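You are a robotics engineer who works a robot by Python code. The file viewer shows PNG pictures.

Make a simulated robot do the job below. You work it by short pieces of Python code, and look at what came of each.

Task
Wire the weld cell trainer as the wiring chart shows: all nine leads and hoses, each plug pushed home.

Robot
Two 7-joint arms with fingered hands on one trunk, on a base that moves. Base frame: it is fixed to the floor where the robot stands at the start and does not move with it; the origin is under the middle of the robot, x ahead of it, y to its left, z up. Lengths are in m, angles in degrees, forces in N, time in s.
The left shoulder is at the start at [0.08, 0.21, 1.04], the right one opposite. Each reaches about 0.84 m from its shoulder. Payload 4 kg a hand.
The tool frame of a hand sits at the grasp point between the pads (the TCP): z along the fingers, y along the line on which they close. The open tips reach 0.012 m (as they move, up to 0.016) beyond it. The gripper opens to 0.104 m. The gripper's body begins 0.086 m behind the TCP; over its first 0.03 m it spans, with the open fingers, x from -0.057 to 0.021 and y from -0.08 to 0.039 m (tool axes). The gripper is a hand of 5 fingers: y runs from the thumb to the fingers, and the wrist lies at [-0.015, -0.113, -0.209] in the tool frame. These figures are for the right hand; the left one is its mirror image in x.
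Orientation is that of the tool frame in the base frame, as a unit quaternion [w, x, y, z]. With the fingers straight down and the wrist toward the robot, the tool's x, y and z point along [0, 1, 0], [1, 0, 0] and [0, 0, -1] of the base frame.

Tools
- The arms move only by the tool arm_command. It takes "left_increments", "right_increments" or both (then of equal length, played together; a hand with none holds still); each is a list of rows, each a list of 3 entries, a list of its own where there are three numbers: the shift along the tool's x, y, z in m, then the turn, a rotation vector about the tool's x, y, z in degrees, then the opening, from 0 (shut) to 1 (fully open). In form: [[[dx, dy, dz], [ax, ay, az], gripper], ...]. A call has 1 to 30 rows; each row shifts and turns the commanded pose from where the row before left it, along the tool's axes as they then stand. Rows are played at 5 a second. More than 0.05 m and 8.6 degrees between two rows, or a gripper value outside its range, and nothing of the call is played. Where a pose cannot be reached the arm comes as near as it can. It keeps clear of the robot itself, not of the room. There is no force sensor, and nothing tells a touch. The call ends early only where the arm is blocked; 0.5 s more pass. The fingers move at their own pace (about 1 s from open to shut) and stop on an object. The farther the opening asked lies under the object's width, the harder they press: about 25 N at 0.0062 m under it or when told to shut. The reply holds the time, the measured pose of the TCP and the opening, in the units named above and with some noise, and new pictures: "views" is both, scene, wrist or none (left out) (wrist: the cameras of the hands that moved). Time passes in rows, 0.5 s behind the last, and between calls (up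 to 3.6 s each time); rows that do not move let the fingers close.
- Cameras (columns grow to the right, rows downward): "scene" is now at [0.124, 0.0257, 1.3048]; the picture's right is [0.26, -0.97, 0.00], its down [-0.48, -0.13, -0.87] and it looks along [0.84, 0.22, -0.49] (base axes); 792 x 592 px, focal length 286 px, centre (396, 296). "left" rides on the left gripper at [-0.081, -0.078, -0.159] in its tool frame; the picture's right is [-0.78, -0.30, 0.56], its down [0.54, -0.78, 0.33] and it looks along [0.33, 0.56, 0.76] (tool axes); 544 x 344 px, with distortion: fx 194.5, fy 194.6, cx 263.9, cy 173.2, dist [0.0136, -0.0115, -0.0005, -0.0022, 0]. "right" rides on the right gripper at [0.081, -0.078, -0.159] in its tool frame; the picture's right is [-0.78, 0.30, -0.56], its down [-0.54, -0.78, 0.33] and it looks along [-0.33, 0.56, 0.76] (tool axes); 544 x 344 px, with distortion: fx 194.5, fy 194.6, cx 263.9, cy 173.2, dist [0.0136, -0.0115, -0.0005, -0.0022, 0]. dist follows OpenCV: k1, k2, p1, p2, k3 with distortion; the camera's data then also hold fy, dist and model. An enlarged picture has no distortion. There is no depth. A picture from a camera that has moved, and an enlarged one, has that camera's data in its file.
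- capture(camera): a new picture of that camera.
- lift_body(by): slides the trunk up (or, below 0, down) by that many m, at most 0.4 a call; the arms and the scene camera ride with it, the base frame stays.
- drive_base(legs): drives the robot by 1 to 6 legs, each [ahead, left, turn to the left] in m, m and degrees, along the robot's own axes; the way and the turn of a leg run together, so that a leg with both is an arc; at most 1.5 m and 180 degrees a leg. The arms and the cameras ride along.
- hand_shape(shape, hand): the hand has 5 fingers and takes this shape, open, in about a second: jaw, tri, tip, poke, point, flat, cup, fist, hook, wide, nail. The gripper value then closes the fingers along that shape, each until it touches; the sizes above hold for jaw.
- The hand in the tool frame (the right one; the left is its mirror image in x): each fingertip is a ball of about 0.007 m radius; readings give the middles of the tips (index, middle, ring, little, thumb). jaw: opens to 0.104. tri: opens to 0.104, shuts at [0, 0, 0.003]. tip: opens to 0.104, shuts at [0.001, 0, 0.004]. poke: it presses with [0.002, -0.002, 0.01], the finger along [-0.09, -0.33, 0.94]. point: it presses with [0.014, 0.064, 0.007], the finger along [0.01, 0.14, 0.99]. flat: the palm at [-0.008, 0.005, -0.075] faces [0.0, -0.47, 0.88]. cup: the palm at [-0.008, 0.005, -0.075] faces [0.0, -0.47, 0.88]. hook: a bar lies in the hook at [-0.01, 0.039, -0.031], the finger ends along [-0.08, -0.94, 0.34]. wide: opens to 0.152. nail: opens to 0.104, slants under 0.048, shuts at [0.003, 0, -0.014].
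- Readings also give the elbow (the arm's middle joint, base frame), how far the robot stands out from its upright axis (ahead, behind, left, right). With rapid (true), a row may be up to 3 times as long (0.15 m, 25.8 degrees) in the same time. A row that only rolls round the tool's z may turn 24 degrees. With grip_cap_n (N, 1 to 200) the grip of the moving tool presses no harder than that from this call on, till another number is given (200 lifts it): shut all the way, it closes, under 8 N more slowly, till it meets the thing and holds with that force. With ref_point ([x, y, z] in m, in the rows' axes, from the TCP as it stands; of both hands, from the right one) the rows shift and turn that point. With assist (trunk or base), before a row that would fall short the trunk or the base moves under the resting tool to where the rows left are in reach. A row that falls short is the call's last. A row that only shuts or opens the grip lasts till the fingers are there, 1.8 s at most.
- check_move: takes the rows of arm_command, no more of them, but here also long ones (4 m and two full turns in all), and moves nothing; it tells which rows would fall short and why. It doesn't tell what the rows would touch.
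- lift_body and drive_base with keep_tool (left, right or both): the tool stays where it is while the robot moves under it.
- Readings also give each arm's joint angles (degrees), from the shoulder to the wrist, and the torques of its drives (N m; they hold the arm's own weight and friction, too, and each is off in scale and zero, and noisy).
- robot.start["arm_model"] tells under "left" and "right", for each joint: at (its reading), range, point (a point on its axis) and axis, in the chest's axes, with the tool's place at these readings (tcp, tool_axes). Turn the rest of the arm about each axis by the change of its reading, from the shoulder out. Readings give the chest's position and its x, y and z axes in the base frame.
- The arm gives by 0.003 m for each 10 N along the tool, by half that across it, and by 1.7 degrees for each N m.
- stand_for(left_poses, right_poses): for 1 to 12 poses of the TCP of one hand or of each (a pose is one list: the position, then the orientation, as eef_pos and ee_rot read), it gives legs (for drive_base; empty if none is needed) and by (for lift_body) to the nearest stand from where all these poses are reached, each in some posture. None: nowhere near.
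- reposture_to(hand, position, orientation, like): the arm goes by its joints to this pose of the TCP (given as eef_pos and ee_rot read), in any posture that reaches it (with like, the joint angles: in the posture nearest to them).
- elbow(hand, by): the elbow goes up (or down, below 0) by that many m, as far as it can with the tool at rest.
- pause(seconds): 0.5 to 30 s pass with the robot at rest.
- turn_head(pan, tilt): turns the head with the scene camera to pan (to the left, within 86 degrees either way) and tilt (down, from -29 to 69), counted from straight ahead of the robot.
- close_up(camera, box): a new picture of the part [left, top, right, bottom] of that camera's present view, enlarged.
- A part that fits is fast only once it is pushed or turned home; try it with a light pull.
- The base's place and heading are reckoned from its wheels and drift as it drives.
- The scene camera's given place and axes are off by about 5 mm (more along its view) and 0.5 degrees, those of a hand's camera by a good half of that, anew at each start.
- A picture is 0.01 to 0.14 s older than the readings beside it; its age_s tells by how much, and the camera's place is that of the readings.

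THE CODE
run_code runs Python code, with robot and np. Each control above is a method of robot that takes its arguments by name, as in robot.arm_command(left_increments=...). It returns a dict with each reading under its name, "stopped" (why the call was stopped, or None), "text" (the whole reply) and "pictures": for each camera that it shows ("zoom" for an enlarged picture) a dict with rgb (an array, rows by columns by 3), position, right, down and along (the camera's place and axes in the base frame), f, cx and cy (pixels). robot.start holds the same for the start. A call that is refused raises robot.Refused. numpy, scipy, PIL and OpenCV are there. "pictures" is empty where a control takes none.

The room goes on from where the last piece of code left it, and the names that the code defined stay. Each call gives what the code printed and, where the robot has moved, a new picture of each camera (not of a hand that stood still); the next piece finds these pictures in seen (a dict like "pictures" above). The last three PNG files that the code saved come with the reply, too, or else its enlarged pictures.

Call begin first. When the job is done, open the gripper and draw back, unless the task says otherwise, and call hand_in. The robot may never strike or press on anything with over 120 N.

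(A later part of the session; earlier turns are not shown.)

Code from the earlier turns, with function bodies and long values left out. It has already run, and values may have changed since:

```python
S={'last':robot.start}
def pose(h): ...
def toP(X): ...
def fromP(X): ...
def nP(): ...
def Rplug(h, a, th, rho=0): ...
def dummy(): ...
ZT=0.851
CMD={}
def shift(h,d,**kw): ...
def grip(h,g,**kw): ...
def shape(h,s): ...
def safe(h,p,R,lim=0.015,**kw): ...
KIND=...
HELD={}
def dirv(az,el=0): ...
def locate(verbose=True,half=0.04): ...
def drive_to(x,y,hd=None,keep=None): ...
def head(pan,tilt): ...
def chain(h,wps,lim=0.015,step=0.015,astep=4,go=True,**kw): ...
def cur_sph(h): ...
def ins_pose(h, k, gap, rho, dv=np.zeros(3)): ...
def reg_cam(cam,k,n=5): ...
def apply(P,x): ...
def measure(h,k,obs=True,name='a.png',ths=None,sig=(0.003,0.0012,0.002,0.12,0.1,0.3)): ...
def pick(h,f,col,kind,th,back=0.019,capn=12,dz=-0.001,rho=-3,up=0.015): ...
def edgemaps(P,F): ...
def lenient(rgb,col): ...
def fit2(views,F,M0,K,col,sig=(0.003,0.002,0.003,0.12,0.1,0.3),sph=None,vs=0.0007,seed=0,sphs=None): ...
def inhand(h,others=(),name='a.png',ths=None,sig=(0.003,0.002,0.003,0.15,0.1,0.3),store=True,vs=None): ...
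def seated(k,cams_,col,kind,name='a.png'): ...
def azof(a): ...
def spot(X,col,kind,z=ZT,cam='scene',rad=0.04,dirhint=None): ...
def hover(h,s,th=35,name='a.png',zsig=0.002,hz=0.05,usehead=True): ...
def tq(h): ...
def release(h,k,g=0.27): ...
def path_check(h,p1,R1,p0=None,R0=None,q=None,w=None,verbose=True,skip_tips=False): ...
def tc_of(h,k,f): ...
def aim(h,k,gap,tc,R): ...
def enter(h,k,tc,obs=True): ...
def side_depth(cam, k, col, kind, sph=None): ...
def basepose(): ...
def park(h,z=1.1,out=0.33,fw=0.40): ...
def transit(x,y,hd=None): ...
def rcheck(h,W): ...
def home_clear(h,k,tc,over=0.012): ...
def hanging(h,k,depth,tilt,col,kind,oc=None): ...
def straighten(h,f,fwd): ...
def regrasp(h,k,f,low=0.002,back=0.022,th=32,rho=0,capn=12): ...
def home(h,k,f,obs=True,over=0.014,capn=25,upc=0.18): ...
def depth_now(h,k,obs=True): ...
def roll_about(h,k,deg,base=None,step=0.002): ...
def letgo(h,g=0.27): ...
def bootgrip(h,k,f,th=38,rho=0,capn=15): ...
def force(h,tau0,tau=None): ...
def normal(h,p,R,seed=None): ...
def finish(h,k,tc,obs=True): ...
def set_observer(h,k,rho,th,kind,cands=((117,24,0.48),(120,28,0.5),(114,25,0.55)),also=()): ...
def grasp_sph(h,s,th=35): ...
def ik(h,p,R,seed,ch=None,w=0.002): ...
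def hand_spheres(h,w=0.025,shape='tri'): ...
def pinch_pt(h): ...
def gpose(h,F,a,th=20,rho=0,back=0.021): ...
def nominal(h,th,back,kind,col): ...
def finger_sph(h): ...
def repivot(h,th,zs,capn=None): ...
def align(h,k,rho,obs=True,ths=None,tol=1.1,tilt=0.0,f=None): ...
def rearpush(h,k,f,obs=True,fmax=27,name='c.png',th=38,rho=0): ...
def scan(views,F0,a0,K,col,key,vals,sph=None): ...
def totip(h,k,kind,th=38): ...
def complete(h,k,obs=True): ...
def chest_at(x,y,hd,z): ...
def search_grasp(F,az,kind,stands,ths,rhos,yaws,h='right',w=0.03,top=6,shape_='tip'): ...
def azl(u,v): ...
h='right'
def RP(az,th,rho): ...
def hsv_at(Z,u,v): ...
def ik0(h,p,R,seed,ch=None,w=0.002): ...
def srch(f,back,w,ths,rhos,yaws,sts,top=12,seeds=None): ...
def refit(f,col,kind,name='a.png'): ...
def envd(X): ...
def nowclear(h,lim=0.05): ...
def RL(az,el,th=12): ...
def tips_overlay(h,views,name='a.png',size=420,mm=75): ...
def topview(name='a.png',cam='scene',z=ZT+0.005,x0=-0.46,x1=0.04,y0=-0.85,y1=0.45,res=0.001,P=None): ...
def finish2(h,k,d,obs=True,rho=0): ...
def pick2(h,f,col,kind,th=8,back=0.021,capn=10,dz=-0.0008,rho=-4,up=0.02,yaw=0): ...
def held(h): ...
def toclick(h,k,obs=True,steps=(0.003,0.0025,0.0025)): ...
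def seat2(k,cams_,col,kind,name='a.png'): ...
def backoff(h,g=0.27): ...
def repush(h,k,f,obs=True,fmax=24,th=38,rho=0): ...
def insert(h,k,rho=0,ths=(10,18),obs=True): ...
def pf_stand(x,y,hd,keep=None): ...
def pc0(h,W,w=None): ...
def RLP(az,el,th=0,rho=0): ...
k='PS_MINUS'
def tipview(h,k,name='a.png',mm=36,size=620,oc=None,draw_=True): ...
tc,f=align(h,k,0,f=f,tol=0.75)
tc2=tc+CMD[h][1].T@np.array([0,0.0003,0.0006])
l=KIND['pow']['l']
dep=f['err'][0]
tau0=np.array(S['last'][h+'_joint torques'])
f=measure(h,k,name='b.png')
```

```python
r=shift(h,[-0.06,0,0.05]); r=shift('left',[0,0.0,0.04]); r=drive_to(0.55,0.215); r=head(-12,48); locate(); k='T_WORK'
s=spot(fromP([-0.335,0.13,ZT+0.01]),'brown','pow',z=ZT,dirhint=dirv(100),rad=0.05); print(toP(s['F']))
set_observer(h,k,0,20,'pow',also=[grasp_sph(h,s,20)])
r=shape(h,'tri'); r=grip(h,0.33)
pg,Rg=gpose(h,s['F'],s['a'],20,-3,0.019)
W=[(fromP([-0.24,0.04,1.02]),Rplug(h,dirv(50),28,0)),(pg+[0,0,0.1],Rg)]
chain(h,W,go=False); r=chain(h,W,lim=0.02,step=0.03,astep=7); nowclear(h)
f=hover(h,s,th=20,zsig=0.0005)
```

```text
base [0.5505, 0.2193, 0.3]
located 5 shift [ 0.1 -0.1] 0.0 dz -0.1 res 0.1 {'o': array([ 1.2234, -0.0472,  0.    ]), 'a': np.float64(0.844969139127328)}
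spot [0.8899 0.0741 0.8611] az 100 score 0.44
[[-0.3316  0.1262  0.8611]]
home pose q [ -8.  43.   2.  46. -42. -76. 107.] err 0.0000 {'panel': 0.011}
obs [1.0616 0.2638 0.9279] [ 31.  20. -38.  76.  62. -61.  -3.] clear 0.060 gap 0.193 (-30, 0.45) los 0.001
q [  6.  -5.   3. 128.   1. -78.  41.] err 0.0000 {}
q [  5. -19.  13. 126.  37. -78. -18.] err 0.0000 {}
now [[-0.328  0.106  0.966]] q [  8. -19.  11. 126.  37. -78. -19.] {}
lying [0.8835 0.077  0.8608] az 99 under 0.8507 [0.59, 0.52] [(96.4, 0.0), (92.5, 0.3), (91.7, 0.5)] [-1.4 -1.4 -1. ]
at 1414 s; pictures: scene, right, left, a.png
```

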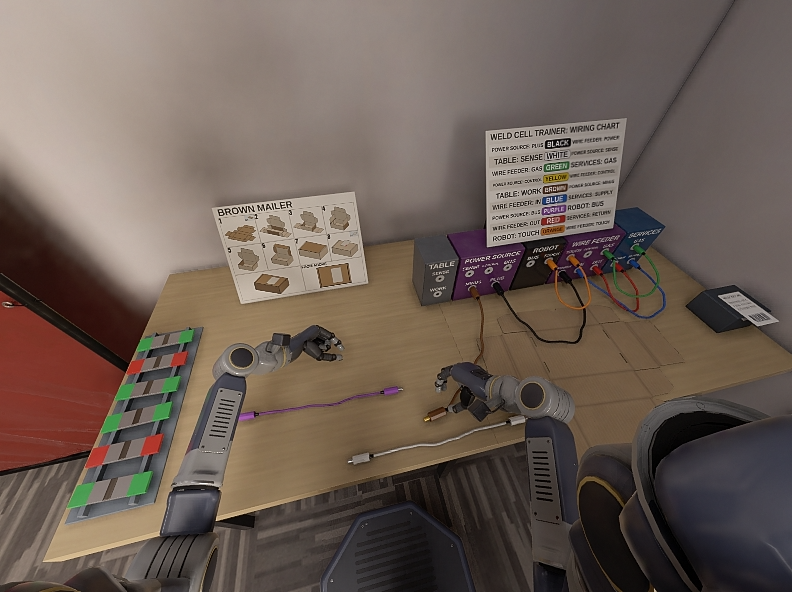

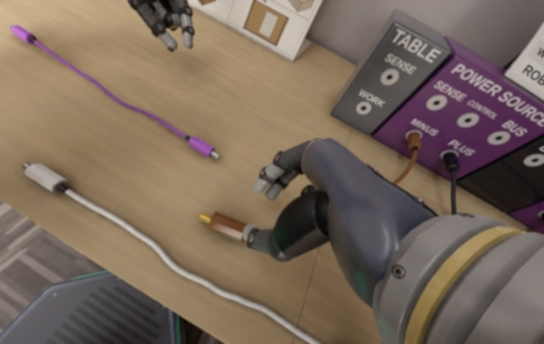

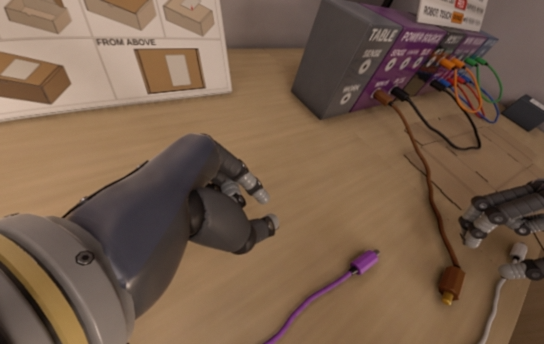

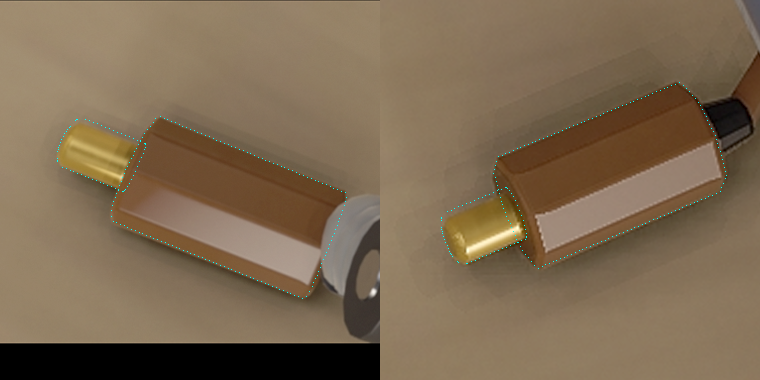

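```python
KIND['pow']['r']=0.0046
r=pick2(h,f,'brown','pow',th=20,back=0.023,capn=12,dz=-0.001,rho=-3); held(h)
W=[(fromP([-0.30,0.10,0.90]),RP(80,20,-2)),(fromP([-0.23,0.07,0.915]),RP(48,20,0)),(fromP([-0.165,0.03,0.915]),RP(18,20,0)),(fromP([-0.11,0.005,0.91]),RP(2,20,0))]
r=chain(h,W,lim=0.012,step=0.015,astep=5); held(h); nowclear(h); print(r['right_grip_width'])
f=inhand(h,['left'],ths=[15,20,26],name=None)
p,R=ins_pose(h,k,0.025,0); r=safe(h,p,R,lim=0.01,step=0.01,astep=3); held(h)
tc,f=align(h,k,0,ths=[20],tol=0.85); home_clear(h,k,tc,0); tipview(h,k,'b.png')
```

```text
at grasp [-0.9 -1.6  0.5] z 0.8613 F [ 0.3  0.8 -4.7]
width 0.0168
width 0.0144
now [[-0.11   0.005  0.91 ]] q [ 12.  26. -28.  76. -28. -89. 107.] {'table': 0.045}
0.0149
in hand theta 20.5 yaw -2.6 vs pinch (fwd,side,up) [22.7  1.8 -3. ] tip moved [-1.6 -3.   2.9] [0.71, 0.61] [(105.5, 0.0), (104.8, 0.5), (104.3, 0.8)]
in hand theta 18.6 yaw -4.3 vs pinch (fwd,side,up) [22.6 -0.7 -1.6] tip moved [ 0.1 -2.8 -2.4] [0.7, 0.63] [(101.5, 0.0), (101.5, 0.3), (101.4, 0.2)]
T_WORK tip (in,left,up) mm [-26.9   4.3   1.9] axis left 1.5 up 1.9 deg | rings 4 0.3 4 0.2 bias [-0.7  0.8 -0.1] landing [-0.6  0.5 -0.3] w 0.014
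in hand theta 18.2 yaw -2.5 vs pinch (fwd,side,up) [22.   1.3 -1.4] tip moved [ 0.1  2.4 -0.7] [0.69, 0.56] [(96.4, 0.0), (96.3, 0.3), (96.2, 0.3)]
T_WORK tip (in,left,up) mm [-11.3  -3.6   0.8] axis left -1.7 up 0.9 deg | rings 0 0 2 0.2 bias [ 0. -0.  0.] landing [-0.7 -0.2 -0.3] w 0.0138
in hand theta 18.1 yaw -2.7 vs pinch (fwd,side,up) [23.5 -1.1 -1.3] tip moved [ 1.3 -2.6  0.3] [0.69, 0.57] [(92.9, 0.0), (92.6, 0.2), (92.4, 0.4)]
T_WORK tip (in,left,up) mm [-2.9  1.6  0.2] axis left -0.6 up 0.3 deg | rings 0 0 1 0.0 bias [0. 0. 0.] landing [-0.1 -0.7 -0.1] w 0.0138
in hand theta 18.1 yaw -2.6 vs pinch (fwd,side,up) [23.2  0.8 -0.8] tip moved [-0.   2.  -0.5] [0.67, 0.57] [(95.4, 0.0), (95.4, 0.1), (95.3, 0.1)]
T_WORK tip (in,left,up) mm [-3.1 -0.5  0.9] axis left -0.7 up 0.3 deg | rings 0 0 1 0.0 bias [0. 0. 0.] landing [-0.   0.3  0.3] w 0.0138
at home: q [  2.  45. -21.  44. -26. -83. 115.] err 0.0000 {'panel(body)': 0.028}
at 1430 s; pictures: scene, right, a.png, b.png
```

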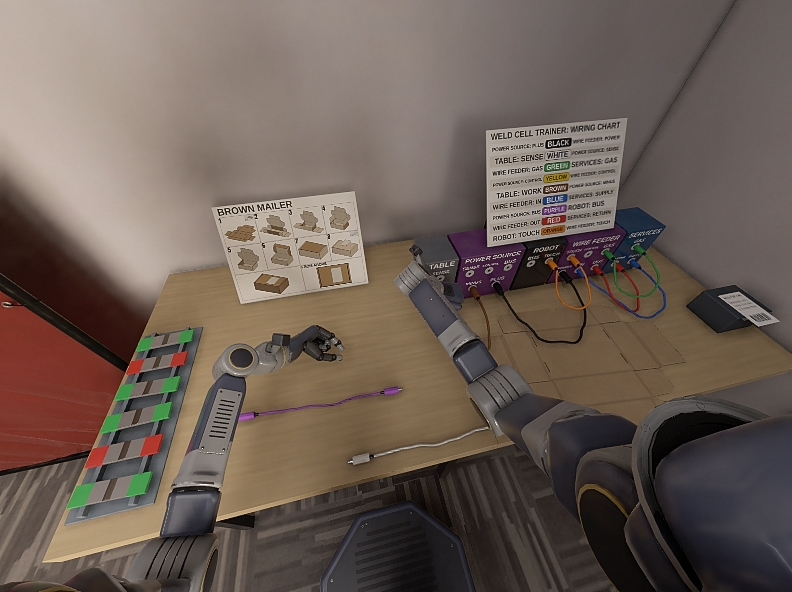

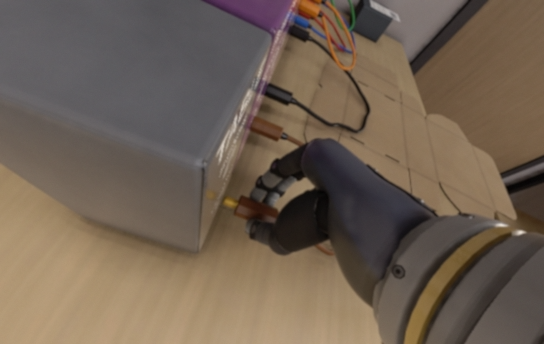

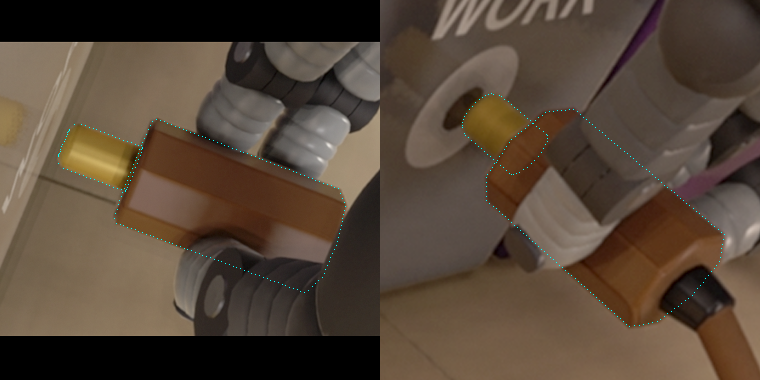

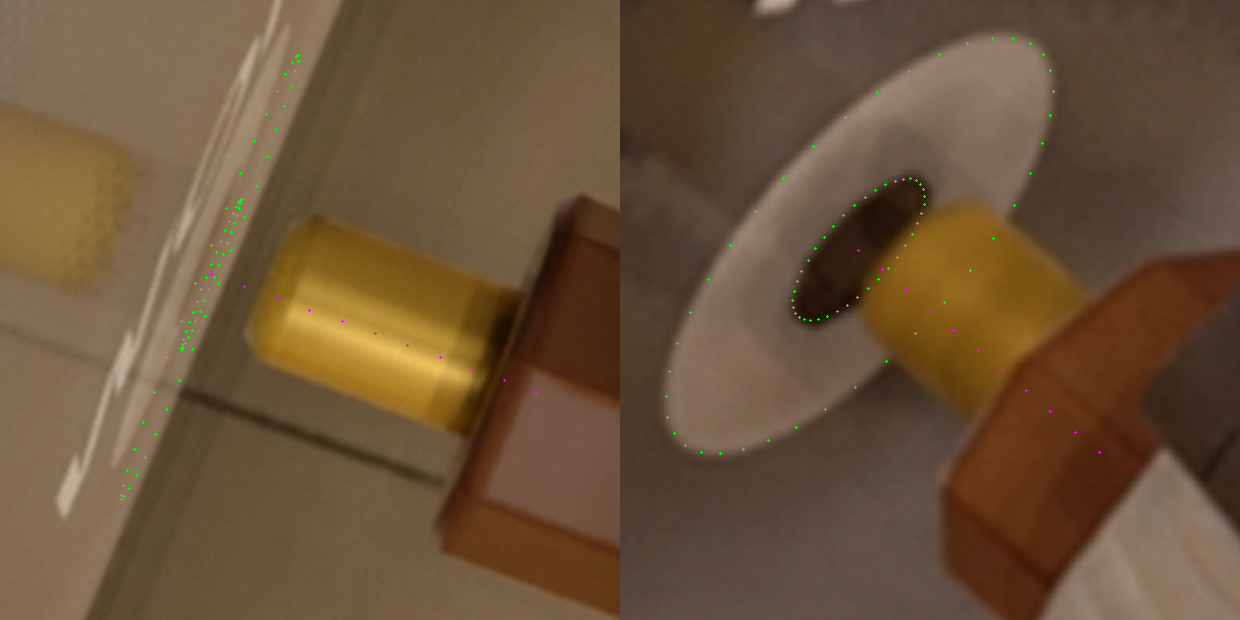

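```python
r=shift(h,[0.001,-0.0004,-0.0013],step=0.002,learn=False); r=shift(h,nP()*0.009,step=0.0025,learn=False); held(h); f=measure(h,k,name='b.png'); dep=f['err'][0]
if dep>0.002 and dep<l-0.007:
    e=pose(h)[0]-CMD[h][0]; r=shift(h,nP()*max(0.0025,l-0.0055-dep)+[0,0.5*e[1],0.5*e[2]],step=0.002,learn=False); f=measure(h,k,name='b.png')
tipview(h,k,'a.png')
```

```text
in hand theta 19.5 yaw -2.3 vs pinch (fwd,side,up) [21.3  1.3 -0.9] tip moved [-2.2  0.8  0.3] [0.63, 0.49] [(85.8, 0.0), (85.7, 0.0), (85.7, 0.0)]
T_WORK tip (in,left,up) mm [ 3.8 -1.5 -1.4] axis left -1.1 up -1.2 deg | rings 0 0 1 0.0 bias [0. 0. 0.] landing [-1.1  0.4  0.4] w 0.0138
in hand theta 20.0 yaw -2.3 vs pinch (fwd,side,up) [22.6  0.2 -1.3] tip moved [ 0.3 -0.9  1. ] [0.36, 0.42] [(56.5, 0.0), (56.4, 0.0), (56.4, 0.1)]
T_WORK tip (in,left,up) mm [ 9.  -1.5 -1.2] axis left -0.7 up -1.8 deg | rings 0 0 1 0.0 bias [0. 0. 0.] landing [-1.8 -0.9  1.3] w 0.0148
at 1433 s; pictures: scene, right, b.png, a.png
```

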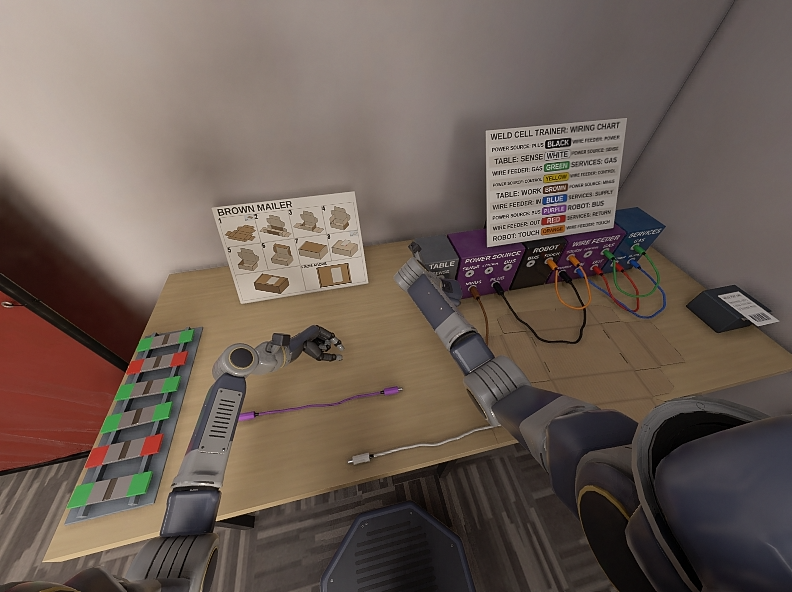

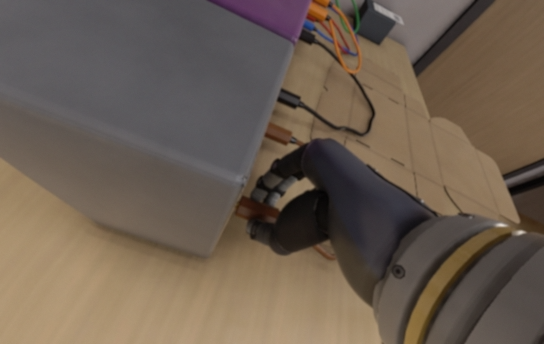

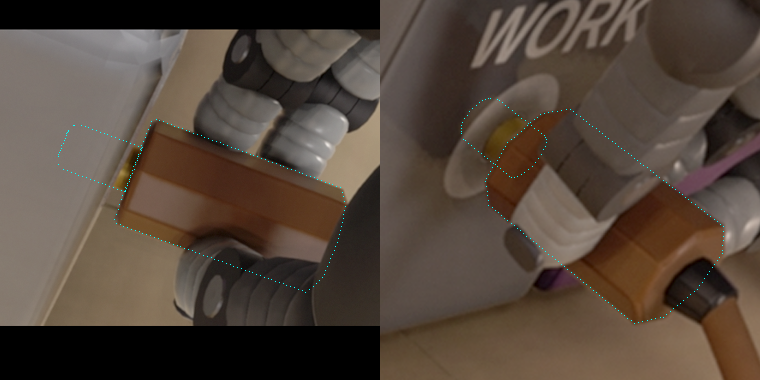

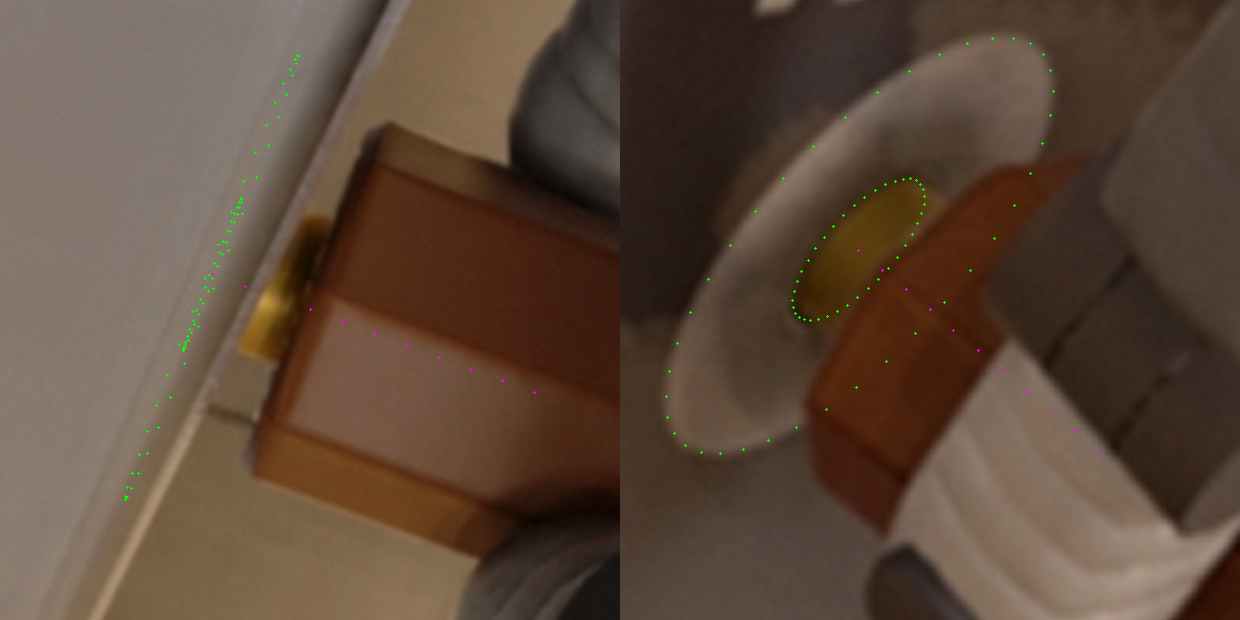

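```python
finish2(h,k,-5.8)
```

```text
tip [ 7.7 -0.3 -0.7] axis [-2.6  1.1] [0.53, 0.5] [(95.6, 0.0), (95.5, 0.2), (95.4, 0.2)] bias [-0.1 -1.1  1.8]
landed [-0.7 -0.   1.2]
landed [ 0.3 -0.  -0. ]
w 0.0071
  shoulder -1.1 [0.49] F [11.   2.5  0.5] [-7.8 -4.5 -2.8] 0.0073
  shoulder -0.7 [0.5] F [20.4  3.4 -0.2] [-12.4  -6.3  -2.9] 0.0074
  relaxed lag [1.5 1.4 0.5]
T_WORK shoulder (in,left,up) mm [-0.3 -0.1 -0.2] [0.47, 0.46] [(85.9, 0.0), (85.9, 0.1), (85.8, 0.1)]
at 1456 s; pictures: scene, right, a.png, c.png, b.png
```

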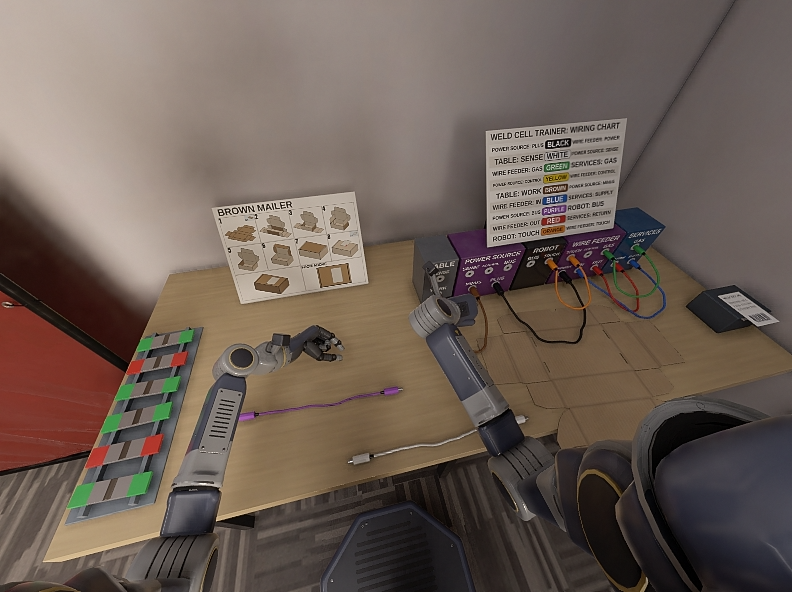

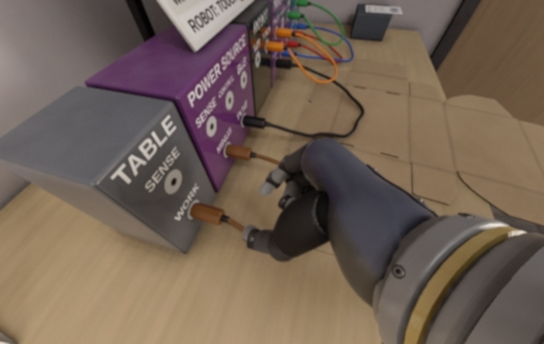

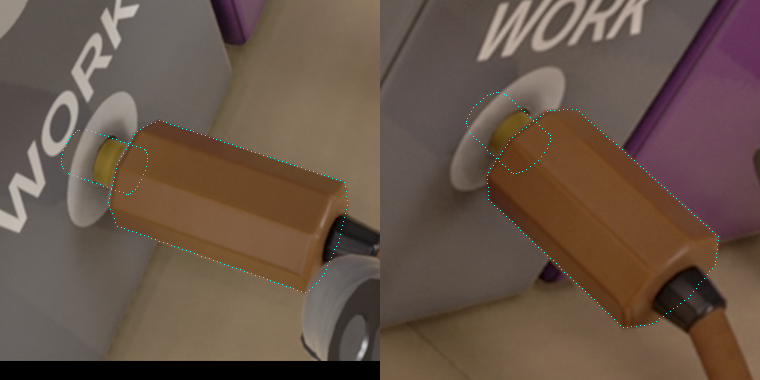

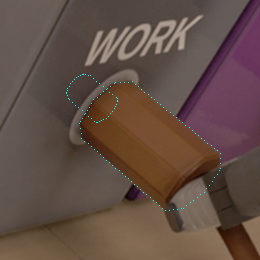

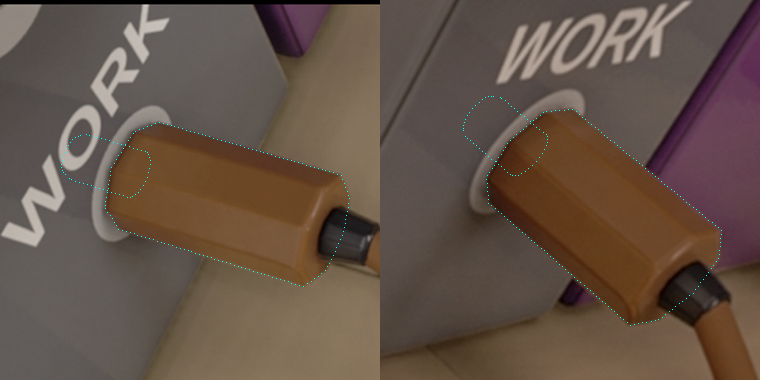

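```python
r=shift('left',[-0.03,0.04,0.10]); r=park('left',z=1.15,out=0.25)
r=shift('right',[-0.06,0,0.10]); r=park('right',z=1.13,out=0.25,fw=0.43)
r=transit(0.43,0.56,0); r=head(-30,45); locate()
s=spot(fromP([-0.237,0.57,ZT+0.008]),'purple','sig',dirhint=dirv(88)); print(toP(s['F']))
r=shape(h,'tri'); r=grip(h,0.28)
f=hover(h,s,th=10,zsig=0.0005); nowclear(h)
```

```text
base [0.429, 0.5557, -0.4]
located 6 shift [-1.2 -2. ] -0.16 dz -0.2 res 0.2 {'o': array([ 1.2222, -0.0492,  0.    ]), 'a': np.float64(0.685498866359923)}
spot [0.9774 0.5186 0.859 ] az 85 score 0.90
[[-0.2379  0.5707  0.859 ]]
lying [0.9785 0.5202 0.8589] az 90 under 0.8509 [0.7, 0.61] [(122.5, 0.0), (122.4, 0.0), (122.4, 0.1)] [-1.5 -1.6 -0.6]
now [[-0.24   0.532  0.914]] q [ 13.  18. -36.  88.  -2. -63.  34.] {}
at 1473 s; pictures: scene, right, left, a.png
```

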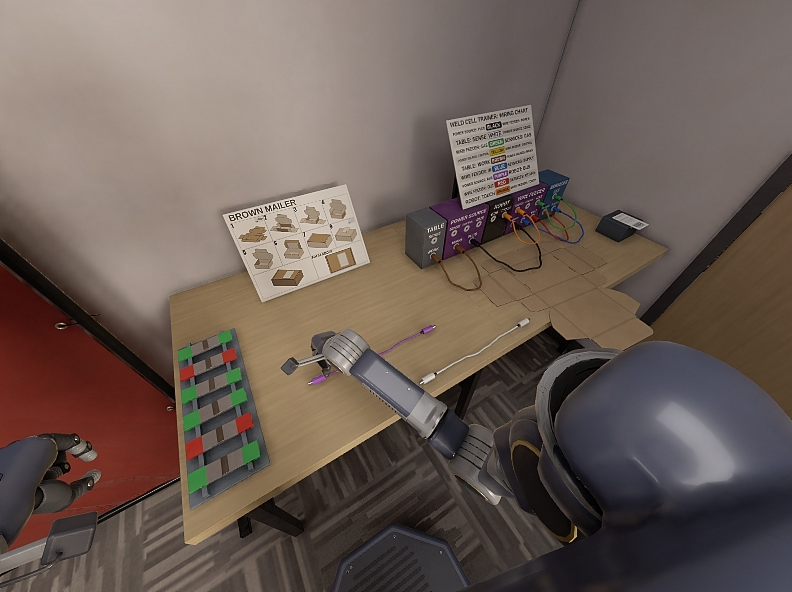

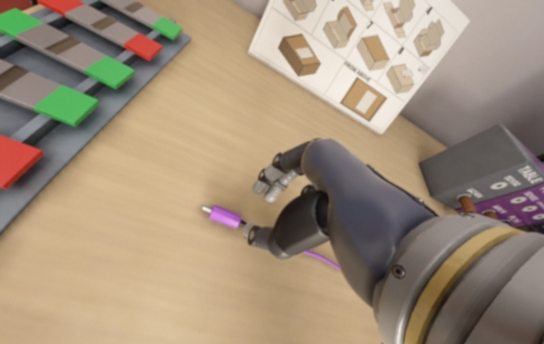

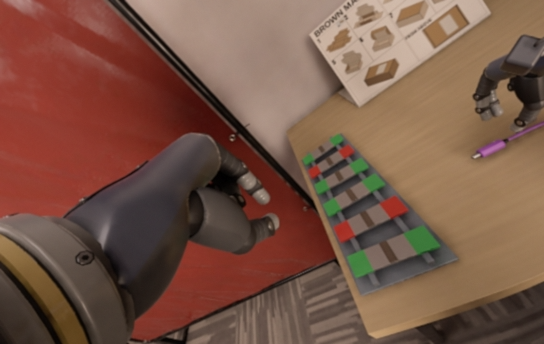

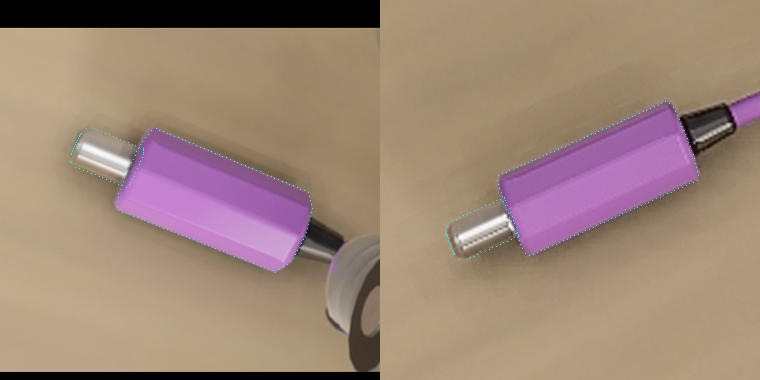

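```python
f['F'][2]=ZT+0.008; r=pick2(h,f,'purple','sig',th=10,back=0.021,dz=-0.002); held(h)
W=[(fromP([-0.238,0.535,0.93]),RL(86,14,10)),(fromP([-0.24,0.495,1.03]),RL(80,38,10)),(fromP([-0.24,0.435,1.135]),RL(70,57,10)),(fromP([-0.24,0.365,1.23]),RL(57,70,10)),(fromP([-0.238,0.28,1.32]),RL(42,77,10))]
rcheck(h,W); r=chain(h,W,lim=0.015,step=0.015,astep=4); held(h); print(r['right_grip_width']); nowclear(h)
b,Rb=basepose(); d=fromP([-0.285,-0.12,0])-pose(h)[0]; r=drive_to(b[0]+d[0],b[1]); r=drive_to(b[0]+d[0],b[1]+d[1]); held(h); r=head(-30,40); locate(); nowclear(h); print(r['right_grip_width']); dummy()
```

```text
at grasp [-1.4 -0.8  2.2] z 0.8612 F [  3.6   1.3 -11. ]
width 0.0048
width 0.0053
every row is in reach
0.0044
now [[-0.241  0.278  1.318]] q [ 40.  33.  -4. 114.  47. -66.  66.] {}
base [0.3926, 0.5597, -0.5]
base [0.3936, 0.1565, -0.3]
located 5 shift [ 1.3 -0.8] 0.09 dz -0.1 res 0.2 {'o': array([ 1.2235, -0.05  ,  0.    ]), 'a': np.float64(0.780459221700394)}
now [[-0.284 -0.117  1.319]] q [ 40.  33.  -4. 114.  47. -66.  66.] {}
0.0057
at 1495 s; pictures: scene, right, left, x.png
```

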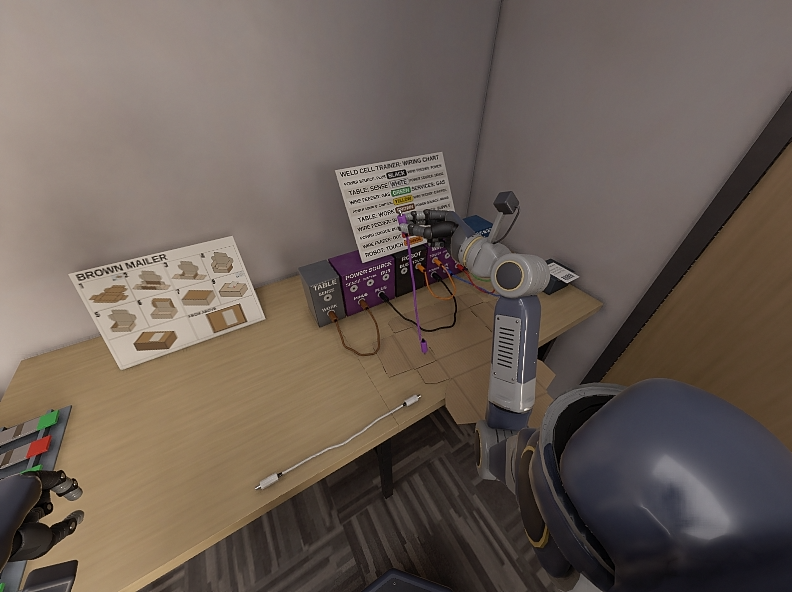

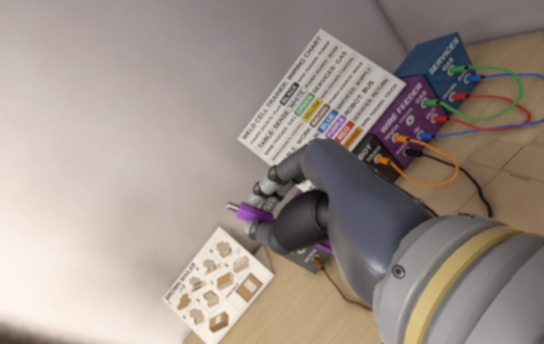

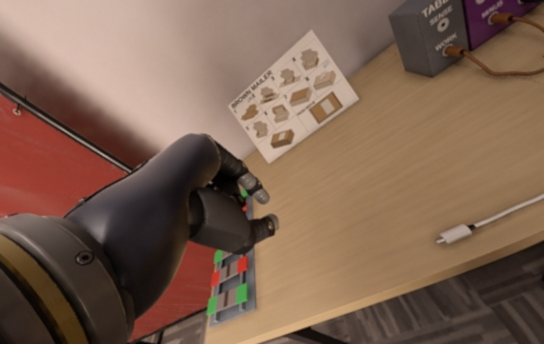

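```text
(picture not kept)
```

```python
W=[(fromP([-0.285,-0.125,1.262]),RL(25,76,10)),(fromP([-0.283,-0.165,1.23]),RL(10,74,10)),(fromP([-0.27,-0.225,1.19]),RL(0,67,10)),(fromP([-0.235,-0.275,1.14]),RL(-8,55,10))]
rcheck(h,W); r=chain(h,W,lim=0.02,step=0.012,astep=4); held(h)
r=drive_to(0.44,0.02,0,keep='right'); held(h)
W=[(fromP([-0.19,-0.295,1.09]),RL(-6,41,10)),(fromP([-0.145,-0.297,1.04]),RL(-2,24,10))]
r=chain(h,W,lim=0.02,step=0.012,astep=4); held(h); nowclear(h)
r=drive_to(0.553,-0.085,0,keep='right'); held(h); r=head(-10,44); locate()
W=[(fromP([-0.11,-0.293,1.0]),RL(1,10,10))]
r=chain(h,W,lim=0.02,step=0.012,astep=4); held(h); nowclear(h); k='R_BUS'; print(r['right_grip_width'])
set_observer(h,k,0,10,'sig'); f=inhand(h,['left'],name='b.png',ths=[8,16]); topview()
```

```text
every row is in reach
base [0.4333, 0.0211, 0.1]
now [[-0.144 -0.298  1.042]] q [ 10.  39.  -7.  74. -32. -81.  96.] {}
base [0.5518, -0.0788, -0.5]
located 5 shift [-1.9  1.6] -0.12 dz 0.1 res 0.4 {'o': array([ 1.2216, -0.0484,  0.    ]), 'a': np.float64(0.6572574879723053)}
now [[-0.112 -0.294  0.998]] q [  -1.   30.  -10.   86.  -35. -100.   95.] {}
0.005
home pose q [ -8.  54.   3.  43. -40. -90.  96.] err 0.0000 {'panel': 0.005, 'chart': 0.023, 'plugs': 0.017}
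obs [ 1.1276 -0.0037  1.0212] [ 33.  18. -38.  90.  49. -47.  10.] clear 0.050 gap 0.208 (-30, 0.8) los 0.005
in hand theta 21.8 yaw -2.4 vs pinch (fwd,side,up) [20.6  0.3 -2.3] tip moved [-3.5 -7.3  9.8] [0.52, 0.64] [(89.2, 0.0), (89.1, 0.1), (87.8, 0.1)]
at 1521 s; pictures: scene, right, left, b.png, a.png
```

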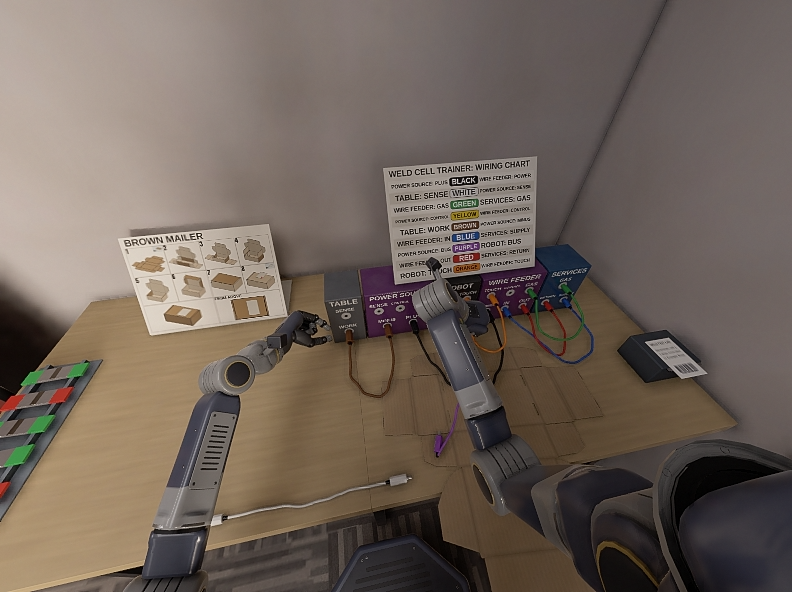

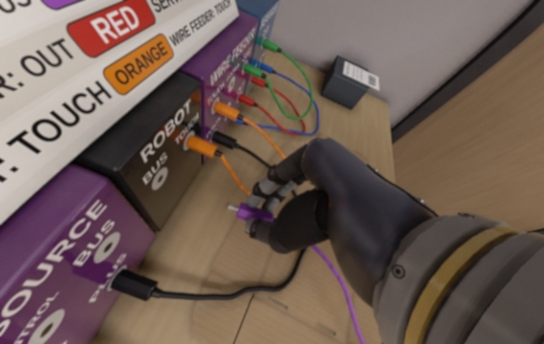

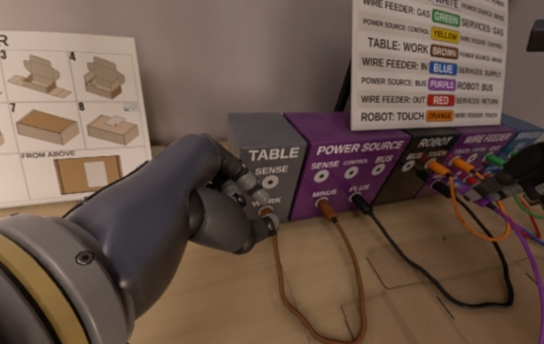

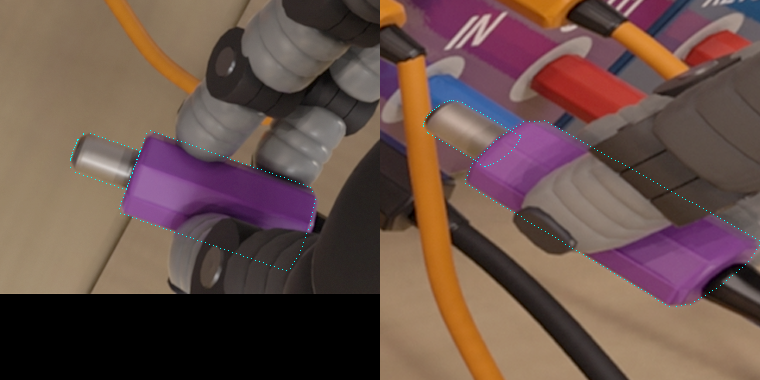

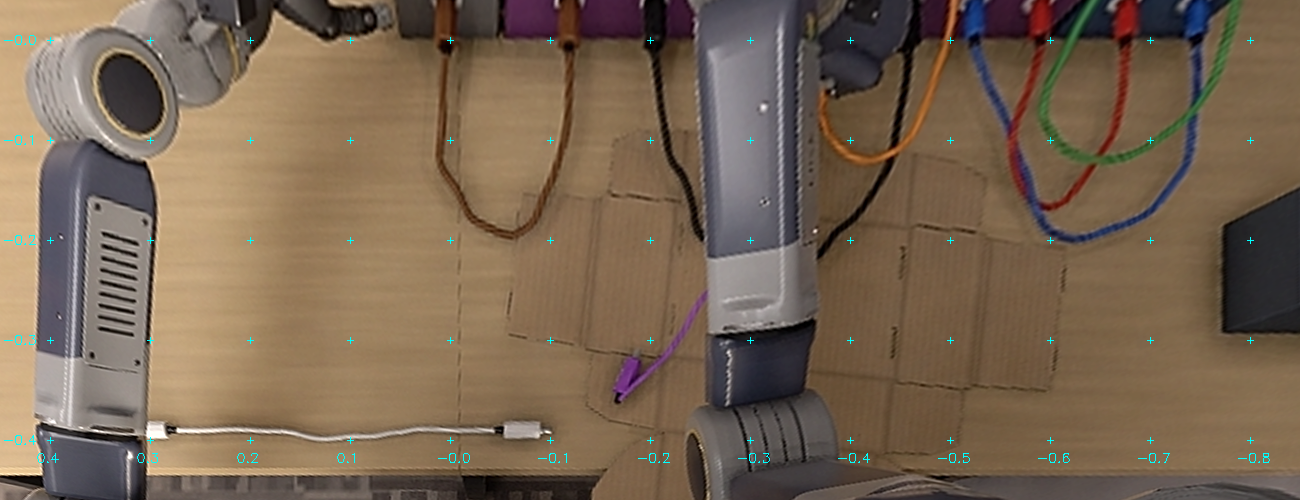

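```python
p,R=ins_pose(h,k,0.025,0); r=safe(h,p,R,lim=0.01,step=0.01,astep=3); held(h)
tc,f=align(h,k,0,ths=[22],tol=0.85); home_clear(h,k,tc,0); tipview(h,k,'b.png')
```

```text
in hand theta 22.1 yaw -3.4 vs pinch (fwd,side,up) [19.6  0.3 -2. ] tip moved [-1.3 -0.7 -0.7] [0.51, 0.64] [(87.4, 0.0), (87.3, 0.1), (87.2, 0.1)]
R_BUS tip (in,left,up) mm [-26.6   0.6   0.2] axis left 0.8 up -0.3 deg | rings 2 0.2 4 0.3 bias [ 0.   0.8 -0.7] landing [-0.1 -0.5  0.5] w 0.0052
in hand theta 22.1 yaw -3.3 vs pinch (fwd,side,up) [20.2  0.5 -1.8] tip moved [0.7 0.2 0.1] [0.55, 0.53] [(80.1, 0.0), (79.9, 0.4), (79.8, 0.0)]
R_BUS tip (in,left,up) mm [-11.5   0.7   0.6] axis left 0.3 up -0.2 deg | rings 0 0 4 0.3 bias [0. 0. 0.] landing [-0.8  1.   0. ] w 0.0052
in hand theta 22.4 yaw -3.0 vs pinch (fwd,side,up) [18.9  0.3 -1.6] tip moved [-1.2 -0.  -0.6] [0.59, 0.52] [(81.1, 0.0), (81.1, 0.1), (80.7, 0.4)]
R_BUS tip (in,left,up) mm [-5.5  0.6 -0.3] axis left -0.0 up -0.3 deg | rings 0 0 4 0.3 bias [0. 0. 0.] landing [ 0.   0.6 -0.4] w 0.0052
at home: q [ -3.  45.  -8.  56. -35. -88. 106.] err 0.0000 {'plugs': 0.012, 'panel(body)': 0.031}
at 1525 s; pictures: scene, right, a.png, b.png
```

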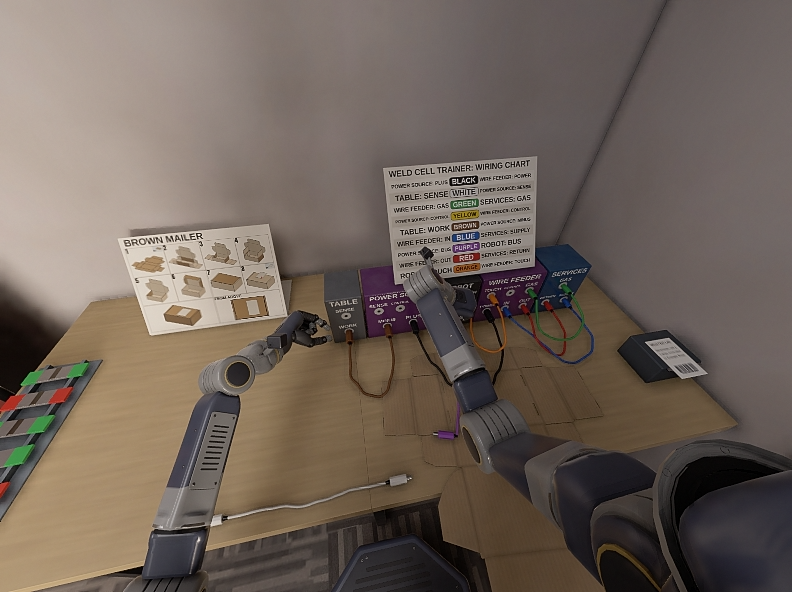

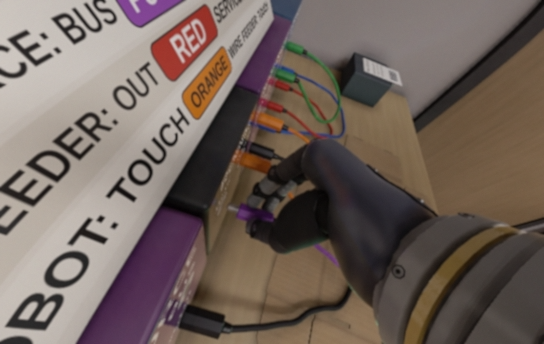

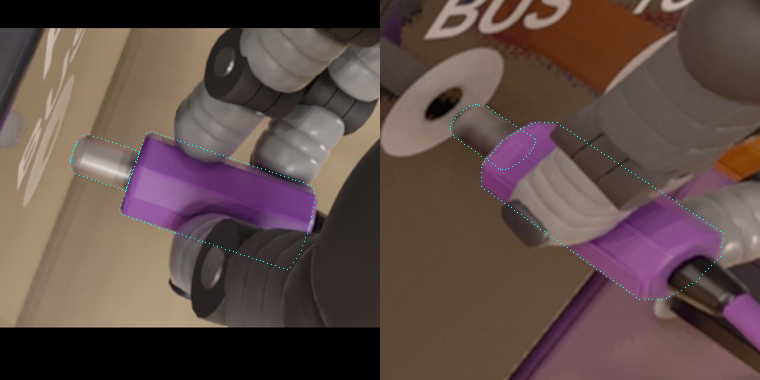

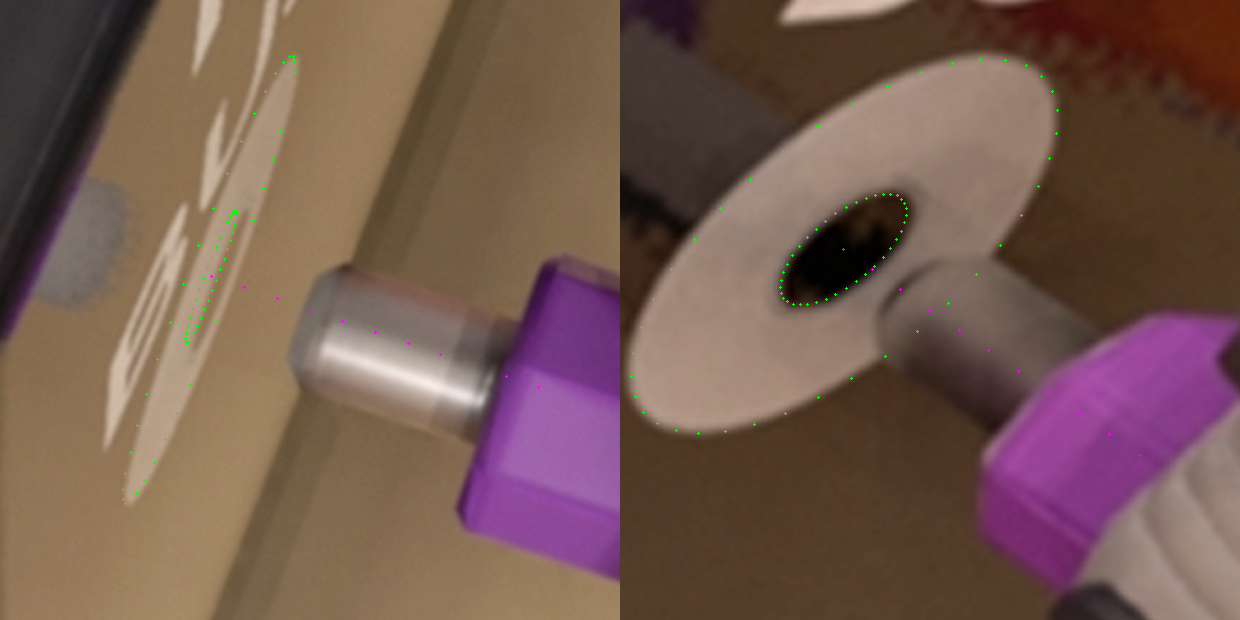

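```python
def go_in(h,k,tc):
    f=enter(h,k,tc); l=KIND[HELD[h][0]]['l']; dep=f['err'][0]
    if dep>0.002 and dep<l-0.0068:
        e=pose(h)[0]-CMD[h][0]; r=shift(h,nP()*max(0.0025,l-0.0055-dep)+[0,0.6*e[1],0.6*e[2]],step=0.002,learn=False); f=measure(h,k,name='b.png')
    tipview(h,k,'a.png'); return f
f=go_in(h,k,tc)
if f['err'][0]>0.0045 and min(f['q'])>0.3: finish2(h,k,f['err'][0]*1000-12.2)
```

```text
in hand theta 23.4 yaw -4.5 vs pinch (fwd,side,up) [19.   1.1 -3.7] tip moved [-1.7 -0.2  1.5] [0.59, 0.37] [(68.3, 0.0), (68.2, 0.1), (68.1, 0.1)]
R_BUS tip (in,left,up) mm [ 4.6 -1.9 -0.4] axis left 1.4 up -1.4 deg | rings 0 0 4 0.4 bias [0. 0. 0.] landing [-0.4 -1.9  1.7] w 0.0051
in hand theta 23.9 yaw -5.8 vs pinch (fwd,side,up) [19.5  1.5 -3.6] tip moved [ 0.7 -0.1  0.5] [0.47, 0.39] [(62.9, 0.0), (62.9, 0.1), (62.1, 0.0)]
R_BUS tip (in,left,up) mm [ 6.7 -1.  -0.1] axis left 2.8 up -2.0 deg | rings 0 0 4 0.5 bias [0. 0. 0.] landing [-1.6  0.   1.2] w 0.0049
tip [ 6.3  0.  -0.5] axis [0.7 3.1] [0.56, 0.49] [(99.2, 0.0), (99.2, 0.1), (99.1, 0.2)] bias [0.3 0.1 0.2]
landed [ 0.1 -2.1  1.2]
landed [ 0.5 -2.4  0. ]
landed [ 1.3 -0.3 -0.4]
w 0.0
  shoulder -0.4 [0.48] F [10.9  1.4  0. ] [-5.8 -1.5  0.3] 0.0
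  shoulder -0.3 [0.47] F [14.8  3.6  1.2] [-8.5 -2.6  0.6] 0.0
  shoulder -0.3 [0.48] F [23.3  2.8  0.9] [-12.5  -4.5  -2.2] 0.0
  relaxed lag [4.1 0.8 0.3]
R_BUS shoulder (in,left,up) mm [-0.2  0.1 -0.3] [0.56, 0.49] [(100.0, 0.0), (100.0, 0.0), (99.9, 0.0)]
at 1552 s; pictures: scene, right, a.png, c.png, b.png
```

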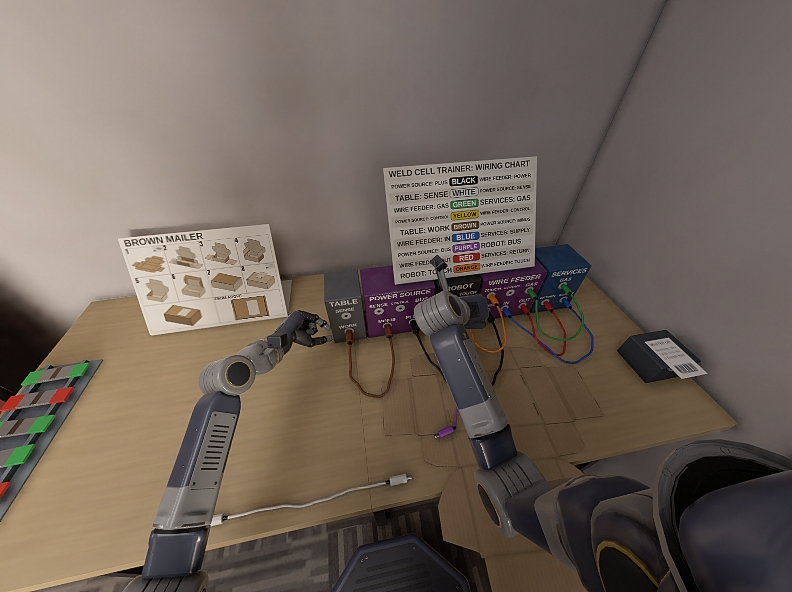

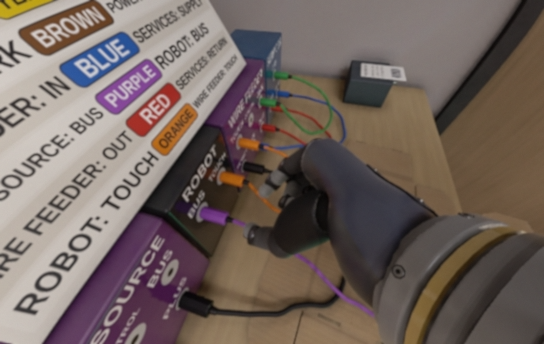

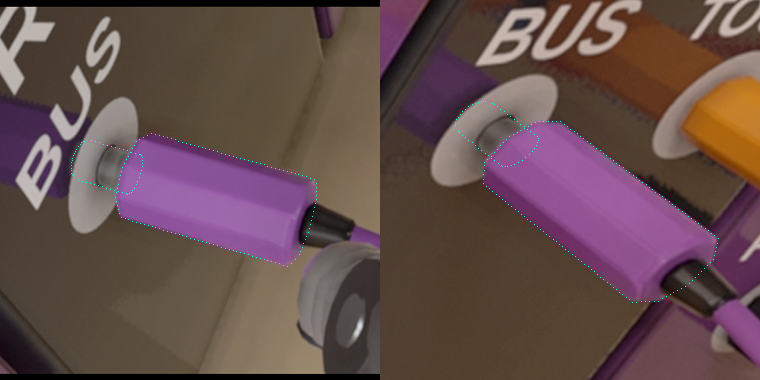

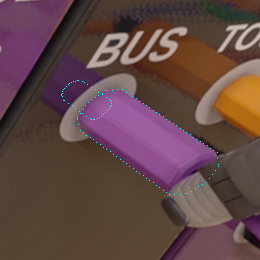

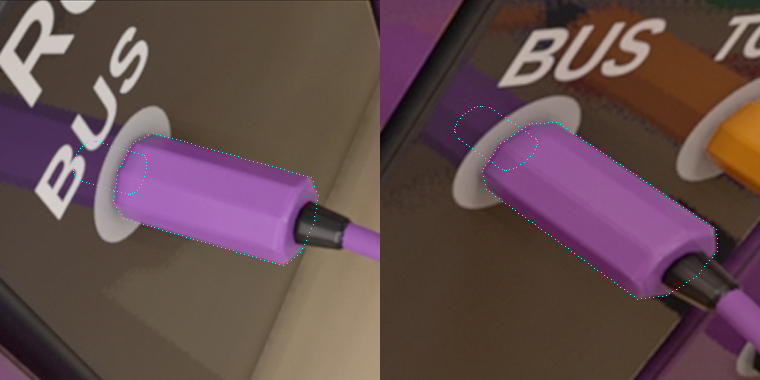

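```python
r=shift(h,[-0.06,0,0.05]); r=shift('left',[-0.01,0.0,0.02]); r=drive_to(0.55,0.0); r=head(-12,48); locate(); k='PS_BUS'
s=spot(fromP([-0.315,-0.18,ZT+0.012]),'purple','sig',z=ZT+0.004,dirhint=dirv(100),rad=0.05); print(toP(s['F']))
set_observer(h,k,0,10,'sig',also=[grasp_sph(h,s,10)])
r=shape(h,'tri'); r=grip(h,0.28)
pg,Rg=gpose(h,s['F'],s['a'],10,-3,0.019)
W=[(fromP([-0.23,-0.21,1.04]),Rplug(h,dirv(50),22,0)),(pg+[0,0,0.1],Rg)]
r=chain(h,W,lim=0.02,step=0.03,astep=7); nowclear(h)
f=hover(h,s,th=10,zsig=0.001)
```

```text
base [0.5544, -0.0011, 0.1]
located 3 shift [-0.1  0.3] 0.04 dz 0.0 res 0.2 {'o': array([ 1.2216, -0.0482,  0.    ]), 'a': np.float64(0.7010732639078054)}
spot [ 0.8746 -0.2405  0.863 ] az -180 score 0.00
[[-0.3494 -0.1881  0.863 ]]
home pose q [ -8.  54.   3.  43. -40. -90.  96.] err 0.0000 {'panel': 0.005, 'chart': 0.024, 'plugs': 0.032}
obs [1.1268 0.0734 1.0212] [ 35.  19. -40.  90.  50. -46.  10.] clear 0.093 gap 0.208 (-30, 0.8) los 0.005
now [[-0.33  -0.189  0.966]] q [  68.   30.  -58.   94.   70. -116.  -75.] {}
lying [ 0.8766 -0.2429  0.863 ] az -180 under 0.8550 [0.1, 0.14] [(8.0, 0.0), (7.1, 0.6), (6.5, 0.6)] [-0.5 -0.3 -0.4]
at 1567 s; pictures: scene, right, left, a.png
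```

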